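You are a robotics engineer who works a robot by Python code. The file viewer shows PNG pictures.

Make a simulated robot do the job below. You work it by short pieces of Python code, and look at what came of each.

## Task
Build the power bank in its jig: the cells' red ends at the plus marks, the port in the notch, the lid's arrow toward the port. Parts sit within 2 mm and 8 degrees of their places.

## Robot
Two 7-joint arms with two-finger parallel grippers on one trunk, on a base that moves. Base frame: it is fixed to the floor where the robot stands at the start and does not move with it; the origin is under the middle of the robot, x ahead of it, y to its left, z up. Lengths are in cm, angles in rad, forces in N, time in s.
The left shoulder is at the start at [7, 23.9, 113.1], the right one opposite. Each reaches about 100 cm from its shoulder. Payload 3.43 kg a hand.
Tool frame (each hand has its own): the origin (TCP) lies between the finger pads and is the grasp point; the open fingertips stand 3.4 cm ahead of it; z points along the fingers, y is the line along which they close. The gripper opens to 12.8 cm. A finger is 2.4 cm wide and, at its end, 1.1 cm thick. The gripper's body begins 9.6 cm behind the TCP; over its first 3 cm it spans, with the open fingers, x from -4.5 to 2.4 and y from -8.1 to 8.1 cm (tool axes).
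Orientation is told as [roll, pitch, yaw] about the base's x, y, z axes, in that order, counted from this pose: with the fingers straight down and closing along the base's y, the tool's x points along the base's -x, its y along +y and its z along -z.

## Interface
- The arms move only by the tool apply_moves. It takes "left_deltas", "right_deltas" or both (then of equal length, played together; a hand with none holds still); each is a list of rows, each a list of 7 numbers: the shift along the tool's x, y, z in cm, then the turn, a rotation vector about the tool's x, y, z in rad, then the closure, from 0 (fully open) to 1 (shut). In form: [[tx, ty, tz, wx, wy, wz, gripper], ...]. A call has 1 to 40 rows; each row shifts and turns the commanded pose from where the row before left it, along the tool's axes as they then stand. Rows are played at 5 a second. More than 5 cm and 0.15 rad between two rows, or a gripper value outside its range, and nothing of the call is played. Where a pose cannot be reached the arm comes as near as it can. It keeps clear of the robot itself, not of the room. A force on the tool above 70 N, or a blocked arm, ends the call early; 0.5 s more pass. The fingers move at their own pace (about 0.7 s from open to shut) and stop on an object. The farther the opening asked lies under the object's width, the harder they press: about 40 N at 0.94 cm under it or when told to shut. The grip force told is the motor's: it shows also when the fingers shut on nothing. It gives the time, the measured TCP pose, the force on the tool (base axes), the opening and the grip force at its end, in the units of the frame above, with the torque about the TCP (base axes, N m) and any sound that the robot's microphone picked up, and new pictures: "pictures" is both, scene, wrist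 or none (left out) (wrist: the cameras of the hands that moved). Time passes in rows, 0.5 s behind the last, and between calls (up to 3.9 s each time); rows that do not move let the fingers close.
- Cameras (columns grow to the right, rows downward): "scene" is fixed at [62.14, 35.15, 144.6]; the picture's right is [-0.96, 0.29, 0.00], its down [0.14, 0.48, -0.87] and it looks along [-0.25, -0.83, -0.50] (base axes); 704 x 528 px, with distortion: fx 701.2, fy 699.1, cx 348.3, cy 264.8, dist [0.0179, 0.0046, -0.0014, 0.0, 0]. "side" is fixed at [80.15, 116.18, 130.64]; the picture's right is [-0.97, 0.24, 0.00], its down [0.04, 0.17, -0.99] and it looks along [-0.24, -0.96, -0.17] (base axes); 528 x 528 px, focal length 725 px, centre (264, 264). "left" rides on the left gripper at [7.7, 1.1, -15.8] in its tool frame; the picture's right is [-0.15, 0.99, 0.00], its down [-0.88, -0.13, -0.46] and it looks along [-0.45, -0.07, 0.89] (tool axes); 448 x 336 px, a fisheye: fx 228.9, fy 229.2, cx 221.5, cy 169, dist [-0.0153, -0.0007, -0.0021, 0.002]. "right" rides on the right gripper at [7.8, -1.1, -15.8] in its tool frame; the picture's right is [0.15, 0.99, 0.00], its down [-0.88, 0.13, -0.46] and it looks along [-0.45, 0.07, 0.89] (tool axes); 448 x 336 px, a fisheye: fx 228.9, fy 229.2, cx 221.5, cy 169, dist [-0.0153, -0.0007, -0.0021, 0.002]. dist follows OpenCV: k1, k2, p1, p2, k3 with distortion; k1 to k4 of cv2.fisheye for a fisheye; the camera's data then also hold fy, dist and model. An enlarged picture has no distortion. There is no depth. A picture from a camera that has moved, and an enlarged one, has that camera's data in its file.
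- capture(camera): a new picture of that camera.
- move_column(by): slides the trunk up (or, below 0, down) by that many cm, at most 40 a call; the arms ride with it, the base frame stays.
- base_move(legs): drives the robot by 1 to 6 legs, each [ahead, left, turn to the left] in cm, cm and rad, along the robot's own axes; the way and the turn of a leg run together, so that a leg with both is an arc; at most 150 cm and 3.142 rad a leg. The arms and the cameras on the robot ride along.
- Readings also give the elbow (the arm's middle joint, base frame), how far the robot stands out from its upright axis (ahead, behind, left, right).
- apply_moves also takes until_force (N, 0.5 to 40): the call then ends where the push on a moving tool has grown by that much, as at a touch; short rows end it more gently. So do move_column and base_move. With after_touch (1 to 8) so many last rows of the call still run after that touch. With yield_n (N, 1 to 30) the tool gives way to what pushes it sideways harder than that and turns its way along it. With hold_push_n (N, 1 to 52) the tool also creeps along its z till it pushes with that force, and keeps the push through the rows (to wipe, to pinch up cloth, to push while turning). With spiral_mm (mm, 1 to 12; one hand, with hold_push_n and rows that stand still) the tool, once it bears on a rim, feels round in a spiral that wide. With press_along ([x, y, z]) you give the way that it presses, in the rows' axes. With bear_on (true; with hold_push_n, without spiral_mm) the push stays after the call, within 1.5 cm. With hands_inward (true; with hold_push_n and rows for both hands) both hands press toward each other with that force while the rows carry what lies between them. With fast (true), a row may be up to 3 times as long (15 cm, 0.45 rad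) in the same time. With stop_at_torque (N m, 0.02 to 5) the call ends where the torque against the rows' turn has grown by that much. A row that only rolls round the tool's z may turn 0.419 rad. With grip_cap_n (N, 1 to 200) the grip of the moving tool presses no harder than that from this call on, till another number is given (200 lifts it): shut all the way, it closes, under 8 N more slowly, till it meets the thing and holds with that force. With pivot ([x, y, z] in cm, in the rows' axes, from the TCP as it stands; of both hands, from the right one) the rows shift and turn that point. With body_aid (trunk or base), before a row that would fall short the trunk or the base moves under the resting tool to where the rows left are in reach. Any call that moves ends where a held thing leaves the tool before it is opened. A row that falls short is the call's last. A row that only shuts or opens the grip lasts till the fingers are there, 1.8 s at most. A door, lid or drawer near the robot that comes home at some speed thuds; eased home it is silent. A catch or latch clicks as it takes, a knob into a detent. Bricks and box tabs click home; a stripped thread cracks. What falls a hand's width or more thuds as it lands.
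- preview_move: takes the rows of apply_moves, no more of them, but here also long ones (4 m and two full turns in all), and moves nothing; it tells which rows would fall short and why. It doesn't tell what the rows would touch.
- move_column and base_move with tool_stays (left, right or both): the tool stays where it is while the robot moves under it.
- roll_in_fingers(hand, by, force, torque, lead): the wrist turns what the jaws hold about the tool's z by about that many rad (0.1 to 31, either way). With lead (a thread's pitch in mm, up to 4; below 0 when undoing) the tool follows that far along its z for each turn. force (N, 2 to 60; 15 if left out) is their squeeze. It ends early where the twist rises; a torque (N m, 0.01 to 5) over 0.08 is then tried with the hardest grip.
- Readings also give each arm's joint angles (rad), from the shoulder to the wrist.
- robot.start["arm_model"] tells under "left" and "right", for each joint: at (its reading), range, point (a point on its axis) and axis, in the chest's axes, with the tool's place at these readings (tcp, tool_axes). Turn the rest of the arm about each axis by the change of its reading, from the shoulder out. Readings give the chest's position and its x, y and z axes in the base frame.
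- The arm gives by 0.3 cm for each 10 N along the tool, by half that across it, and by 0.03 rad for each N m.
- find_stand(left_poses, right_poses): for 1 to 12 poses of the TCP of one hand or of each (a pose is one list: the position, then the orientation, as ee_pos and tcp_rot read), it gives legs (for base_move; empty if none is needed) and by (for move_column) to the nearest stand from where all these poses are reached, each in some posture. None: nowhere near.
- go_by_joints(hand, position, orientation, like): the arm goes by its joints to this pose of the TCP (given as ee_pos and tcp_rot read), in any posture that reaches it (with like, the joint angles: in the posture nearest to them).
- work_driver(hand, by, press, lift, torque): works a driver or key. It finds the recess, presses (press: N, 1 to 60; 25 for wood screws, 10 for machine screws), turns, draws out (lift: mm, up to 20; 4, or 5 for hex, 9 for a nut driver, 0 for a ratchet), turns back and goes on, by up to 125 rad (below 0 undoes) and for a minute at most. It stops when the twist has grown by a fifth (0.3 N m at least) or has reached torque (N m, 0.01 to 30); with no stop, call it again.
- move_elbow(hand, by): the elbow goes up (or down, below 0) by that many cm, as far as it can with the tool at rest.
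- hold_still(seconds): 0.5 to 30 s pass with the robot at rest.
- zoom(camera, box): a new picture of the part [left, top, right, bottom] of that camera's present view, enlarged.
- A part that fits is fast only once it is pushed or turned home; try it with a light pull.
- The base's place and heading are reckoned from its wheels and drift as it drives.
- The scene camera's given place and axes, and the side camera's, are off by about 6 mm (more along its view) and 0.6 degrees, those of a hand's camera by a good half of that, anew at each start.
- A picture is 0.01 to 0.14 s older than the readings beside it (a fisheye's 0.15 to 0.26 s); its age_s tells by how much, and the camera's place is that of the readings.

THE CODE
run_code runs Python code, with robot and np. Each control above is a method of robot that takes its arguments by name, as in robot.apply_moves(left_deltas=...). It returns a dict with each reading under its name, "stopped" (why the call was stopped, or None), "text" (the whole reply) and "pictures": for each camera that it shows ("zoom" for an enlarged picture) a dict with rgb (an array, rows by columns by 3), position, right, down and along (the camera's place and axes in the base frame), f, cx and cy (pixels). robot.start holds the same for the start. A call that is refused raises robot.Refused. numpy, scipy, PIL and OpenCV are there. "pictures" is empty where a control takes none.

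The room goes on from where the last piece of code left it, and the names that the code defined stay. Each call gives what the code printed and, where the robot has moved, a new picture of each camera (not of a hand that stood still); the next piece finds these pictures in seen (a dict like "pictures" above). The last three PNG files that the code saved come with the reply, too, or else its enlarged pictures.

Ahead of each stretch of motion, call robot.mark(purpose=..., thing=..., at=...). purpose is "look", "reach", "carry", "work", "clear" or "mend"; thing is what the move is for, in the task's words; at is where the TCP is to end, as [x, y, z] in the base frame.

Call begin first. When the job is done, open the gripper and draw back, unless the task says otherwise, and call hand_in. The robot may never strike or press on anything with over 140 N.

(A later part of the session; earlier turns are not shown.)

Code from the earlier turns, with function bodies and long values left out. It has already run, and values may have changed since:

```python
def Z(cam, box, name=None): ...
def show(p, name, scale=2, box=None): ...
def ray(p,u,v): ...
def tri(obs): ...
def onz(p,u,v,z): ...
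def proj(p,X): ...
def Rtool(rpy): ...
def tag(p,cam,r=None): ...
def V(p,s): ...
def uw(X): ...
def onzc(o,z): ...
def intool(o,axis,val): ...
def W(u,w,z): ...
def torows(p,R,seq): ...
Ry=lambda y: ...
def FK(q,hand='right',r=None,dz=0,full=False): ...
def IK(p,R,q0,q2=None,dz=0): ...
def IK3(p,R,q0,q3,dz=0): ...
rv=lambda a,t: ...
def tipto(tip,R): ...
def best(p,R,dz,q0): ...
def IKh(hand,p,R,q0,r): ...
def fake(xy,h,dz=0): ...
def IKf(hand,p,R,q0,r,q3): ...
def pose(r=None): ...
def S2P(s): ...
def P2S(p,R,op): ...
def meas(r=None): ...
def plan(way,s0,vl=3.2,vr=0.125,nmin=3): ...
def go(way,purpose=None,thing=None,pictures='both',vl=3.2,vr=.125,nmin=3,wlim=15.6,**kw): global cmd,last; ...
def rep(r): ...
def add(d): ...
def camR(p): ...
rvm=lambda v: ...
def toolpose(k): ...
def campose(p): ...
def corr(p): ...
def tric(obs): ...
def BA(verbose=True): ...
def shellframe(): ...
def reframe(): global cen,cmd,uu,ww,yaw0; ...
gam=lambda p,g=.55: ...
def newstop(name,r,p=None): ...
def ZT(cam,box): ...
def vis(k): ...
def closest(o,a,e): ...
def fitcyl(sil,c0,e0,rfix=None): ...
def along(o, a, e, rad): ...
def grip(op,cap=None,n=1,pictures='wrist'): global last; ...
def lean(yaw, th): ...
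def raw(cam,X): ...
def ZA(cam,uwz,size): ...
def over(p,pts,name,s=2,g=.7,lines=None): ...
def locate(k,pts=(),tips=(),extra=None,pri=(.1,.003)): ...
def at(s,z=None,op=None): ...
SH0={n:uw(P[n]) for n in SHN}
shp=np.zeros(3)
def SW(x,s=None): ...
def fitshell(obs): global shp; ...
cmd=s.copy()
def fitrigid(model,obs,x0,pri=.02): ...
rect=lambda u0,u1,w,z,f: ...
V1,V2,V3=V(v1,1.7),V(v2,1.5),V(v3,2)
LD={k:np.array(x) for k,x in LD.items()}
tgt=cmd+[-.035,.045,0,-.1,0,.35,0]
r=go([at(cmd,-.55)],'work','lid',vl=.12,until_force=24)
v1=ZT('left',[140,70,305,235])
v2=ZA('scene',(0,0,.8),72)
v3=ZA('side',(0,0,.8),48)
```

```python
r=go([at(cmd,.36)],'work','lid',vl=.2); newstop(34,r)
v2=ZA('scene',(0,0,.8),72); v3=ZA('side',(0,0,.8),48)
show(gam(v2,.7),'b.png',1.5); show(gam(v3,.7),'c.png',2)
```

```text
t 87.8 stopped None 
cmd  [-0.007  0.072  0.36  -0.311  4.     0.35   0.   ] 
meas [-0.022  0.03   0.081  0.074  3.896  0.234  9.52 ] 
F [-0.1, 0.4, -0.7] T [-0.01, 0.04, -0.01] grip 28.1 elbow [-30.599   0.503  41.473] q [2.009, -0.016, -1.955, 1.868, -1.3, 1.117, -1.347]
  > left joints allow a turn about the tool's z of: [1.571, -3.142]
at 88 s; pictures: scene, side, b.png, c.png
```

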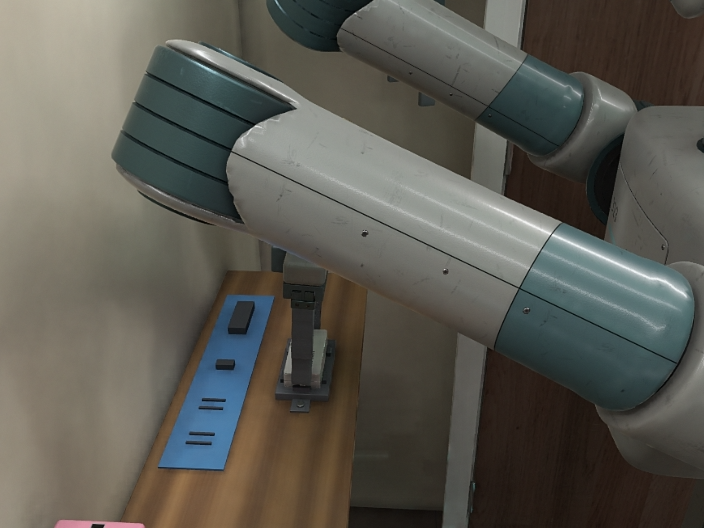

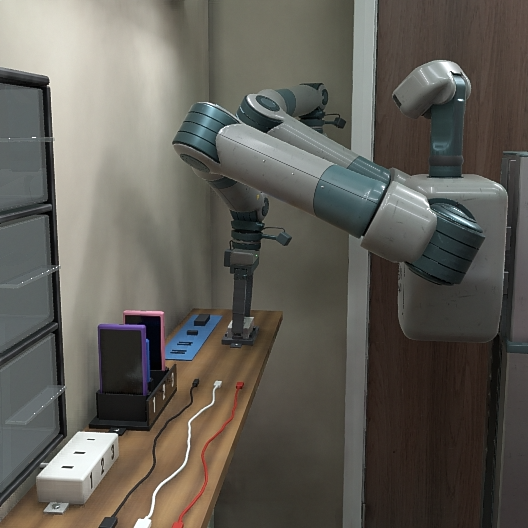

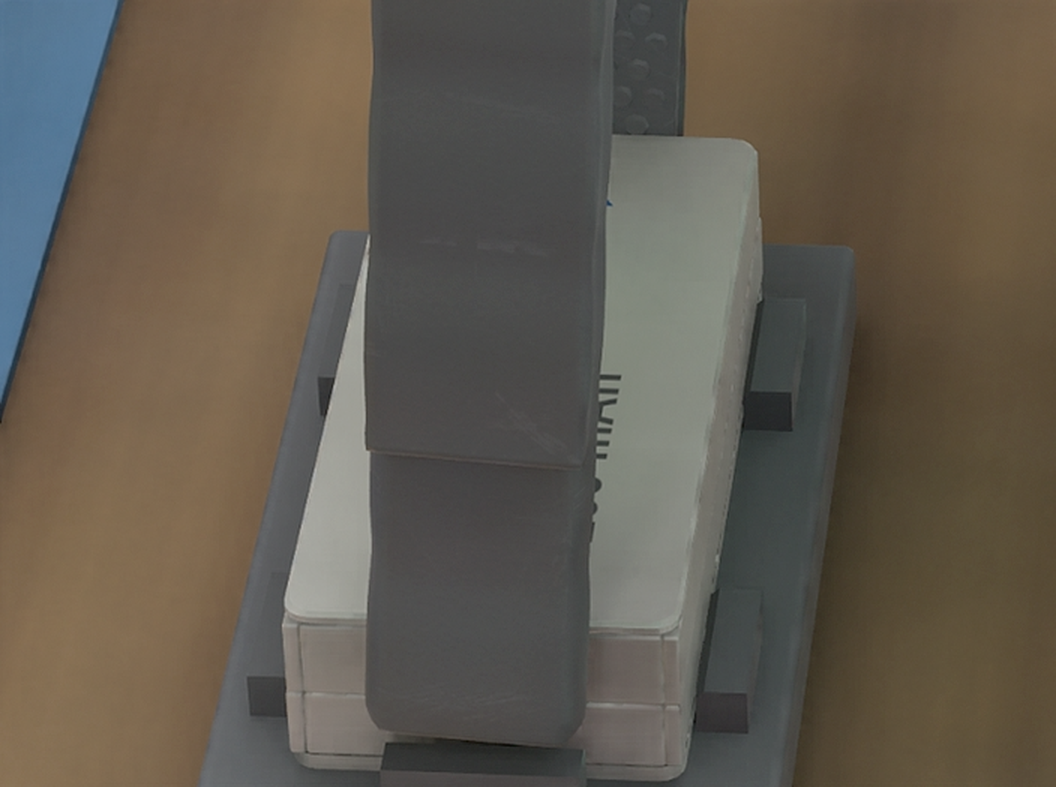

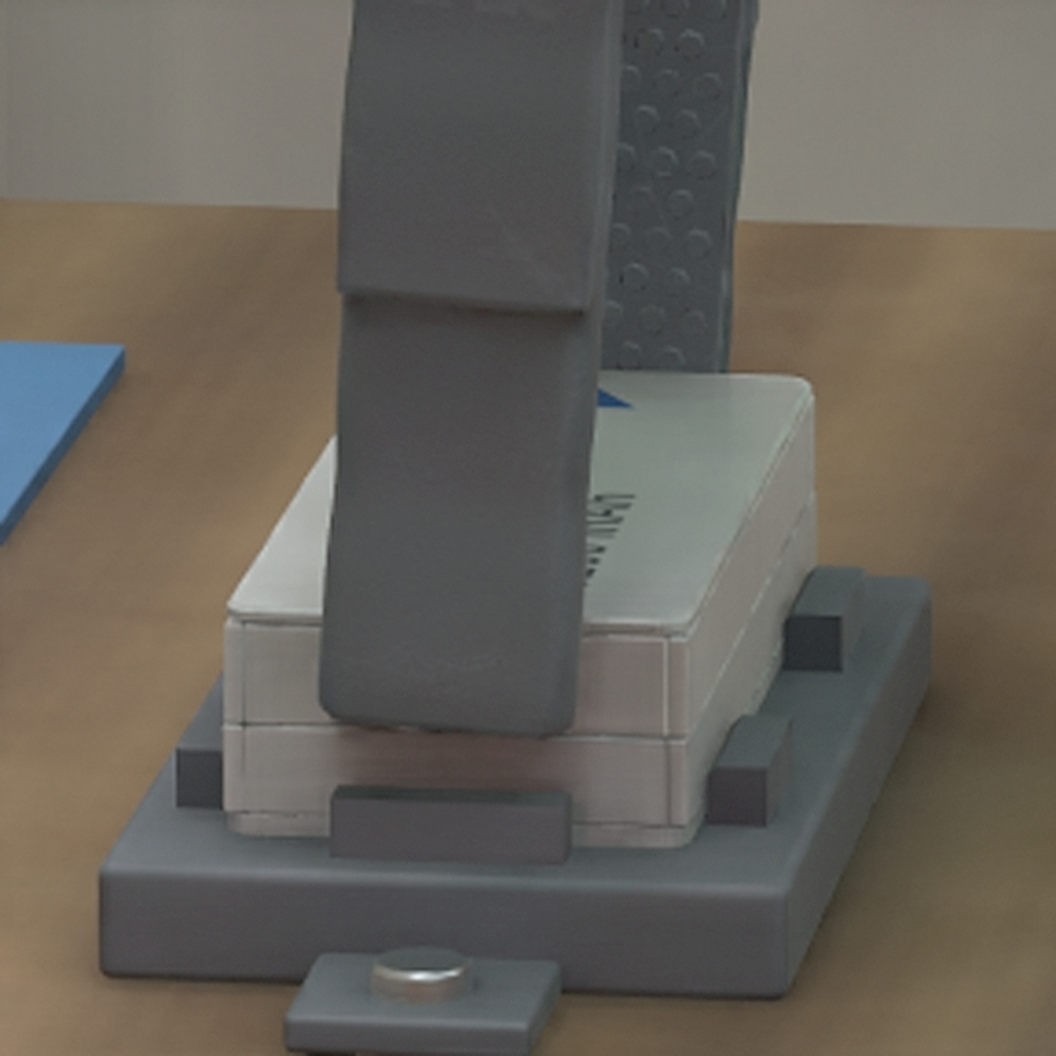

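```python
end=[-8,-2,13,0,0,0,12.8]
robot.mark(purpose='clear',thing='power bank',at=[float(x) for x in S2P(end)[0]])
s=at(cmd,.22,11.)
r=robot.apply_moves(left_deltas=torows(*S2P(cmd)[:2],[S2P(at(cmd,.22)),S2P(s)]),pictures='none'); last=r; cmd=s.copy(); rep(r)
assert r['left_gripper_width']>10.3
way=[[-.1,0,2.8,0,3.5,0,11.5],end]
print(robot.preview_move(left_deltas=plan(way,cmd,2.2)[0])['text'])
r=go(way,vl=2.2); newstop(35,r)
v1=ZA('left',(0,0,.5),110); v2=ZA('scene',(0,0,.3),72); v3=ZA('side',(0,0,.3),48)
show(gam(v1,.8),'a.png',2); show(gam(v2,.8),'b.png',1.5); show(gam(v3,.8),'c.png',2)
```

```text
t 88.5 stopped None 
cmd  [-0.007  0.072  0.22  -0.311  4.     0.35  11.   ] 
meas [ 0.022 -0.032  0.181 -0.04   3.839  0.226 11.   ] 
F [0.7, -0.4, 0.1] T [-0.01, 0.02, -0.01] grip 0.1 elbow [-30.376   0.224  41.493] q [2.007, -0.017, -1.955, 1.868, -1.3, 1.117, -1.349]
  > left joints allow a turn about the tool's z of: [1.571, -3.142]
every row is in reach
t 90.8 stopped None 
cmd  [-8.  -2.  13.   0.   0.   0.  12.8] 
meas [-8.025 -2.053 12.833  0.124  0.115 -0.229 12.65 ] 
F [-0.5, 0.2, 0.1] T [0.02, -0.02, -0.01] grip 0.0 elbow [-41.289  -3.373  48.243] q [2.175, 0.229, -1.813, 1.977, -1.052, 1.278, -1.494]
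  > left joints allow a turn about the tool's z of: [1.571, -5.411]
at 91 s; pictures: scene, left, side, a.png, b.png, c.png
```

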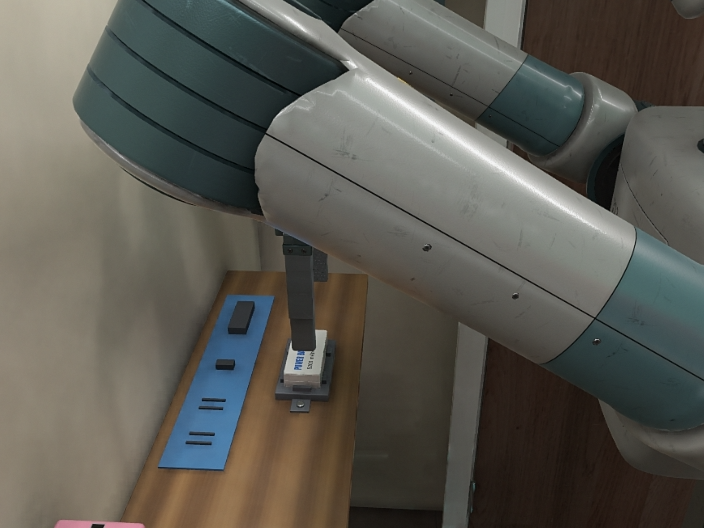

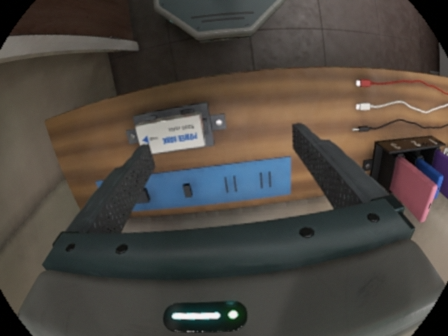

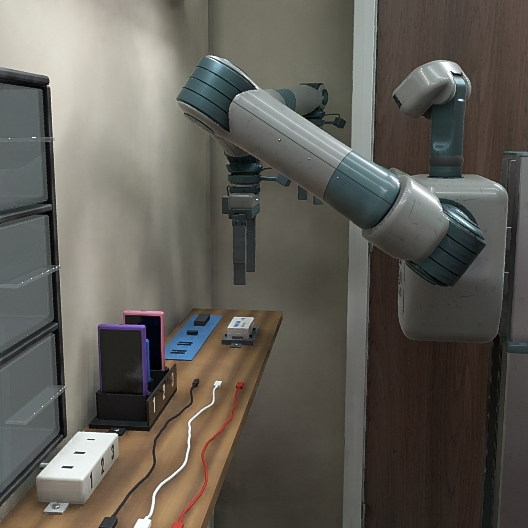

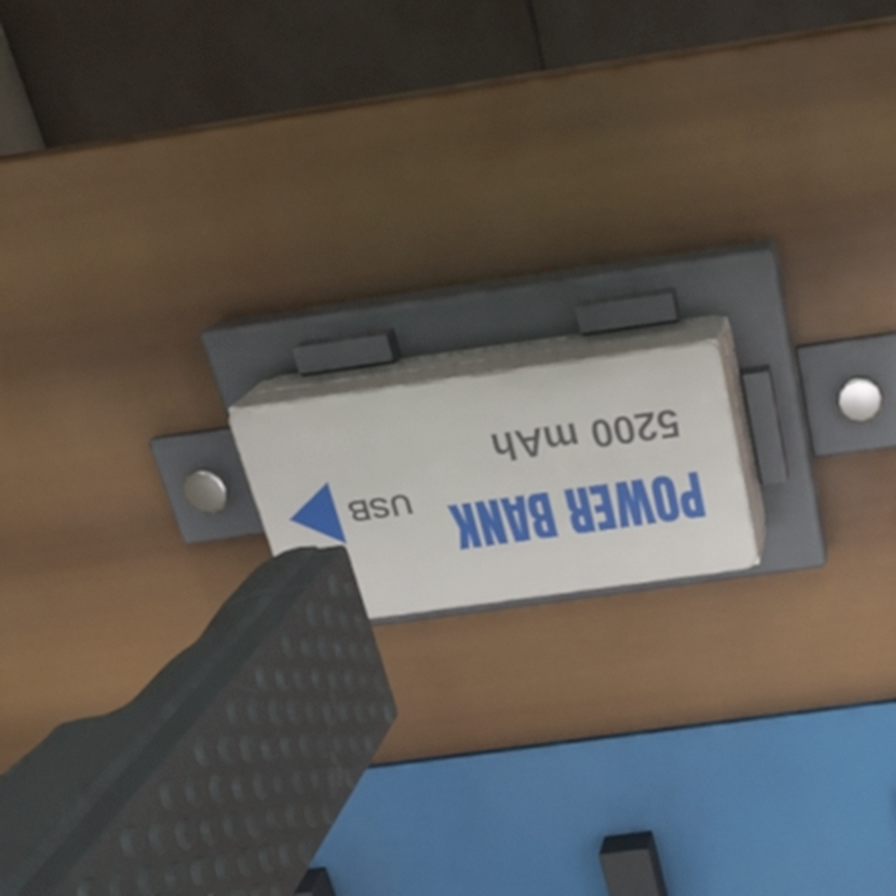

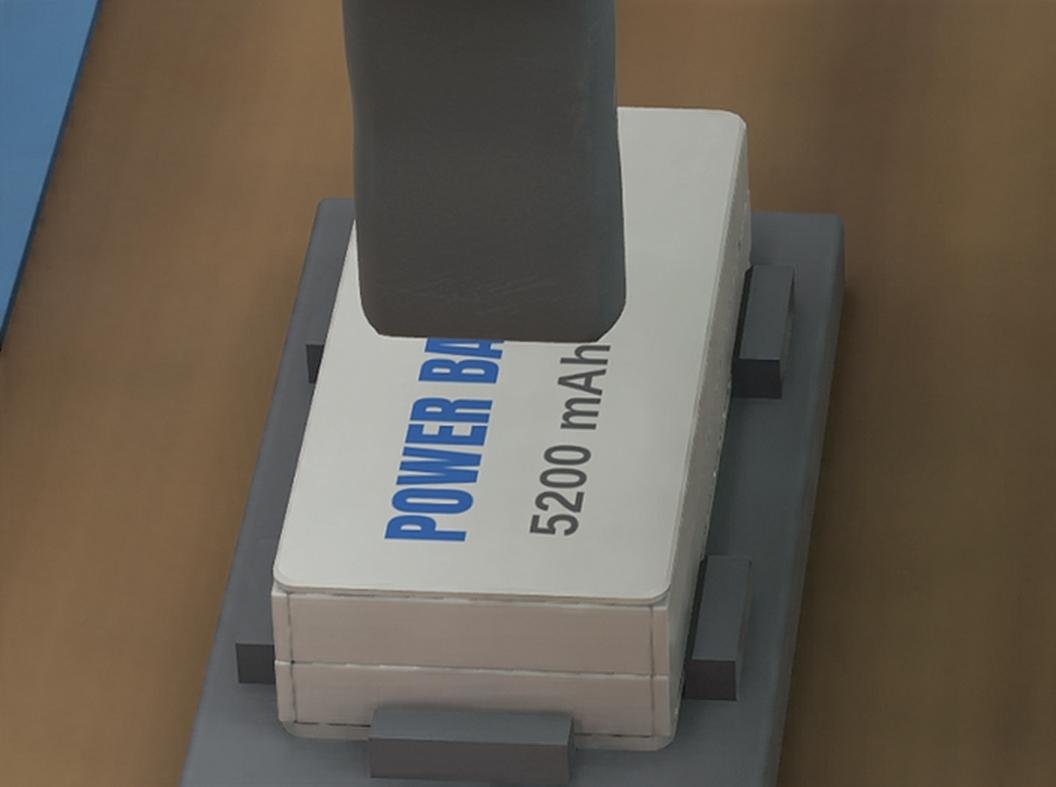

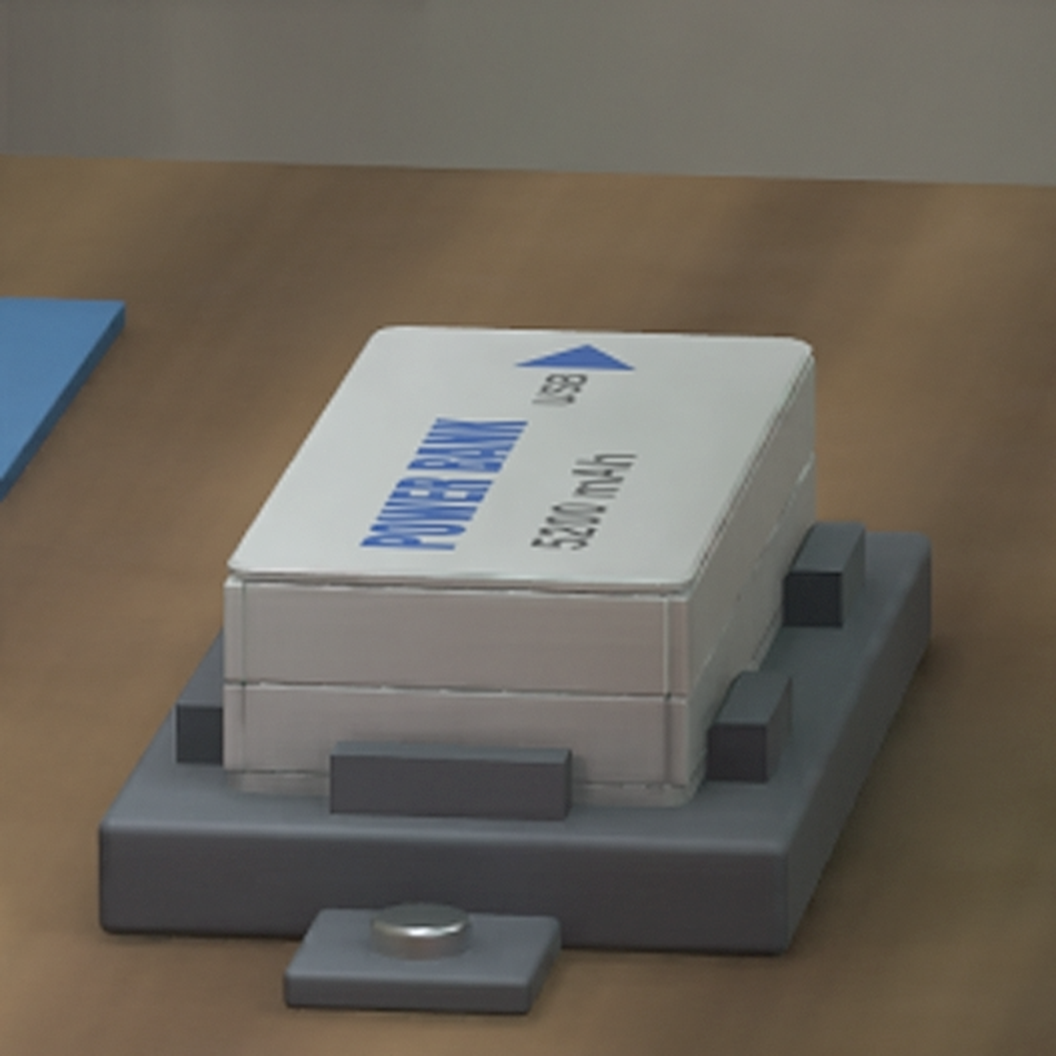

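Request:
hand_in()

```text
Handed in.
```

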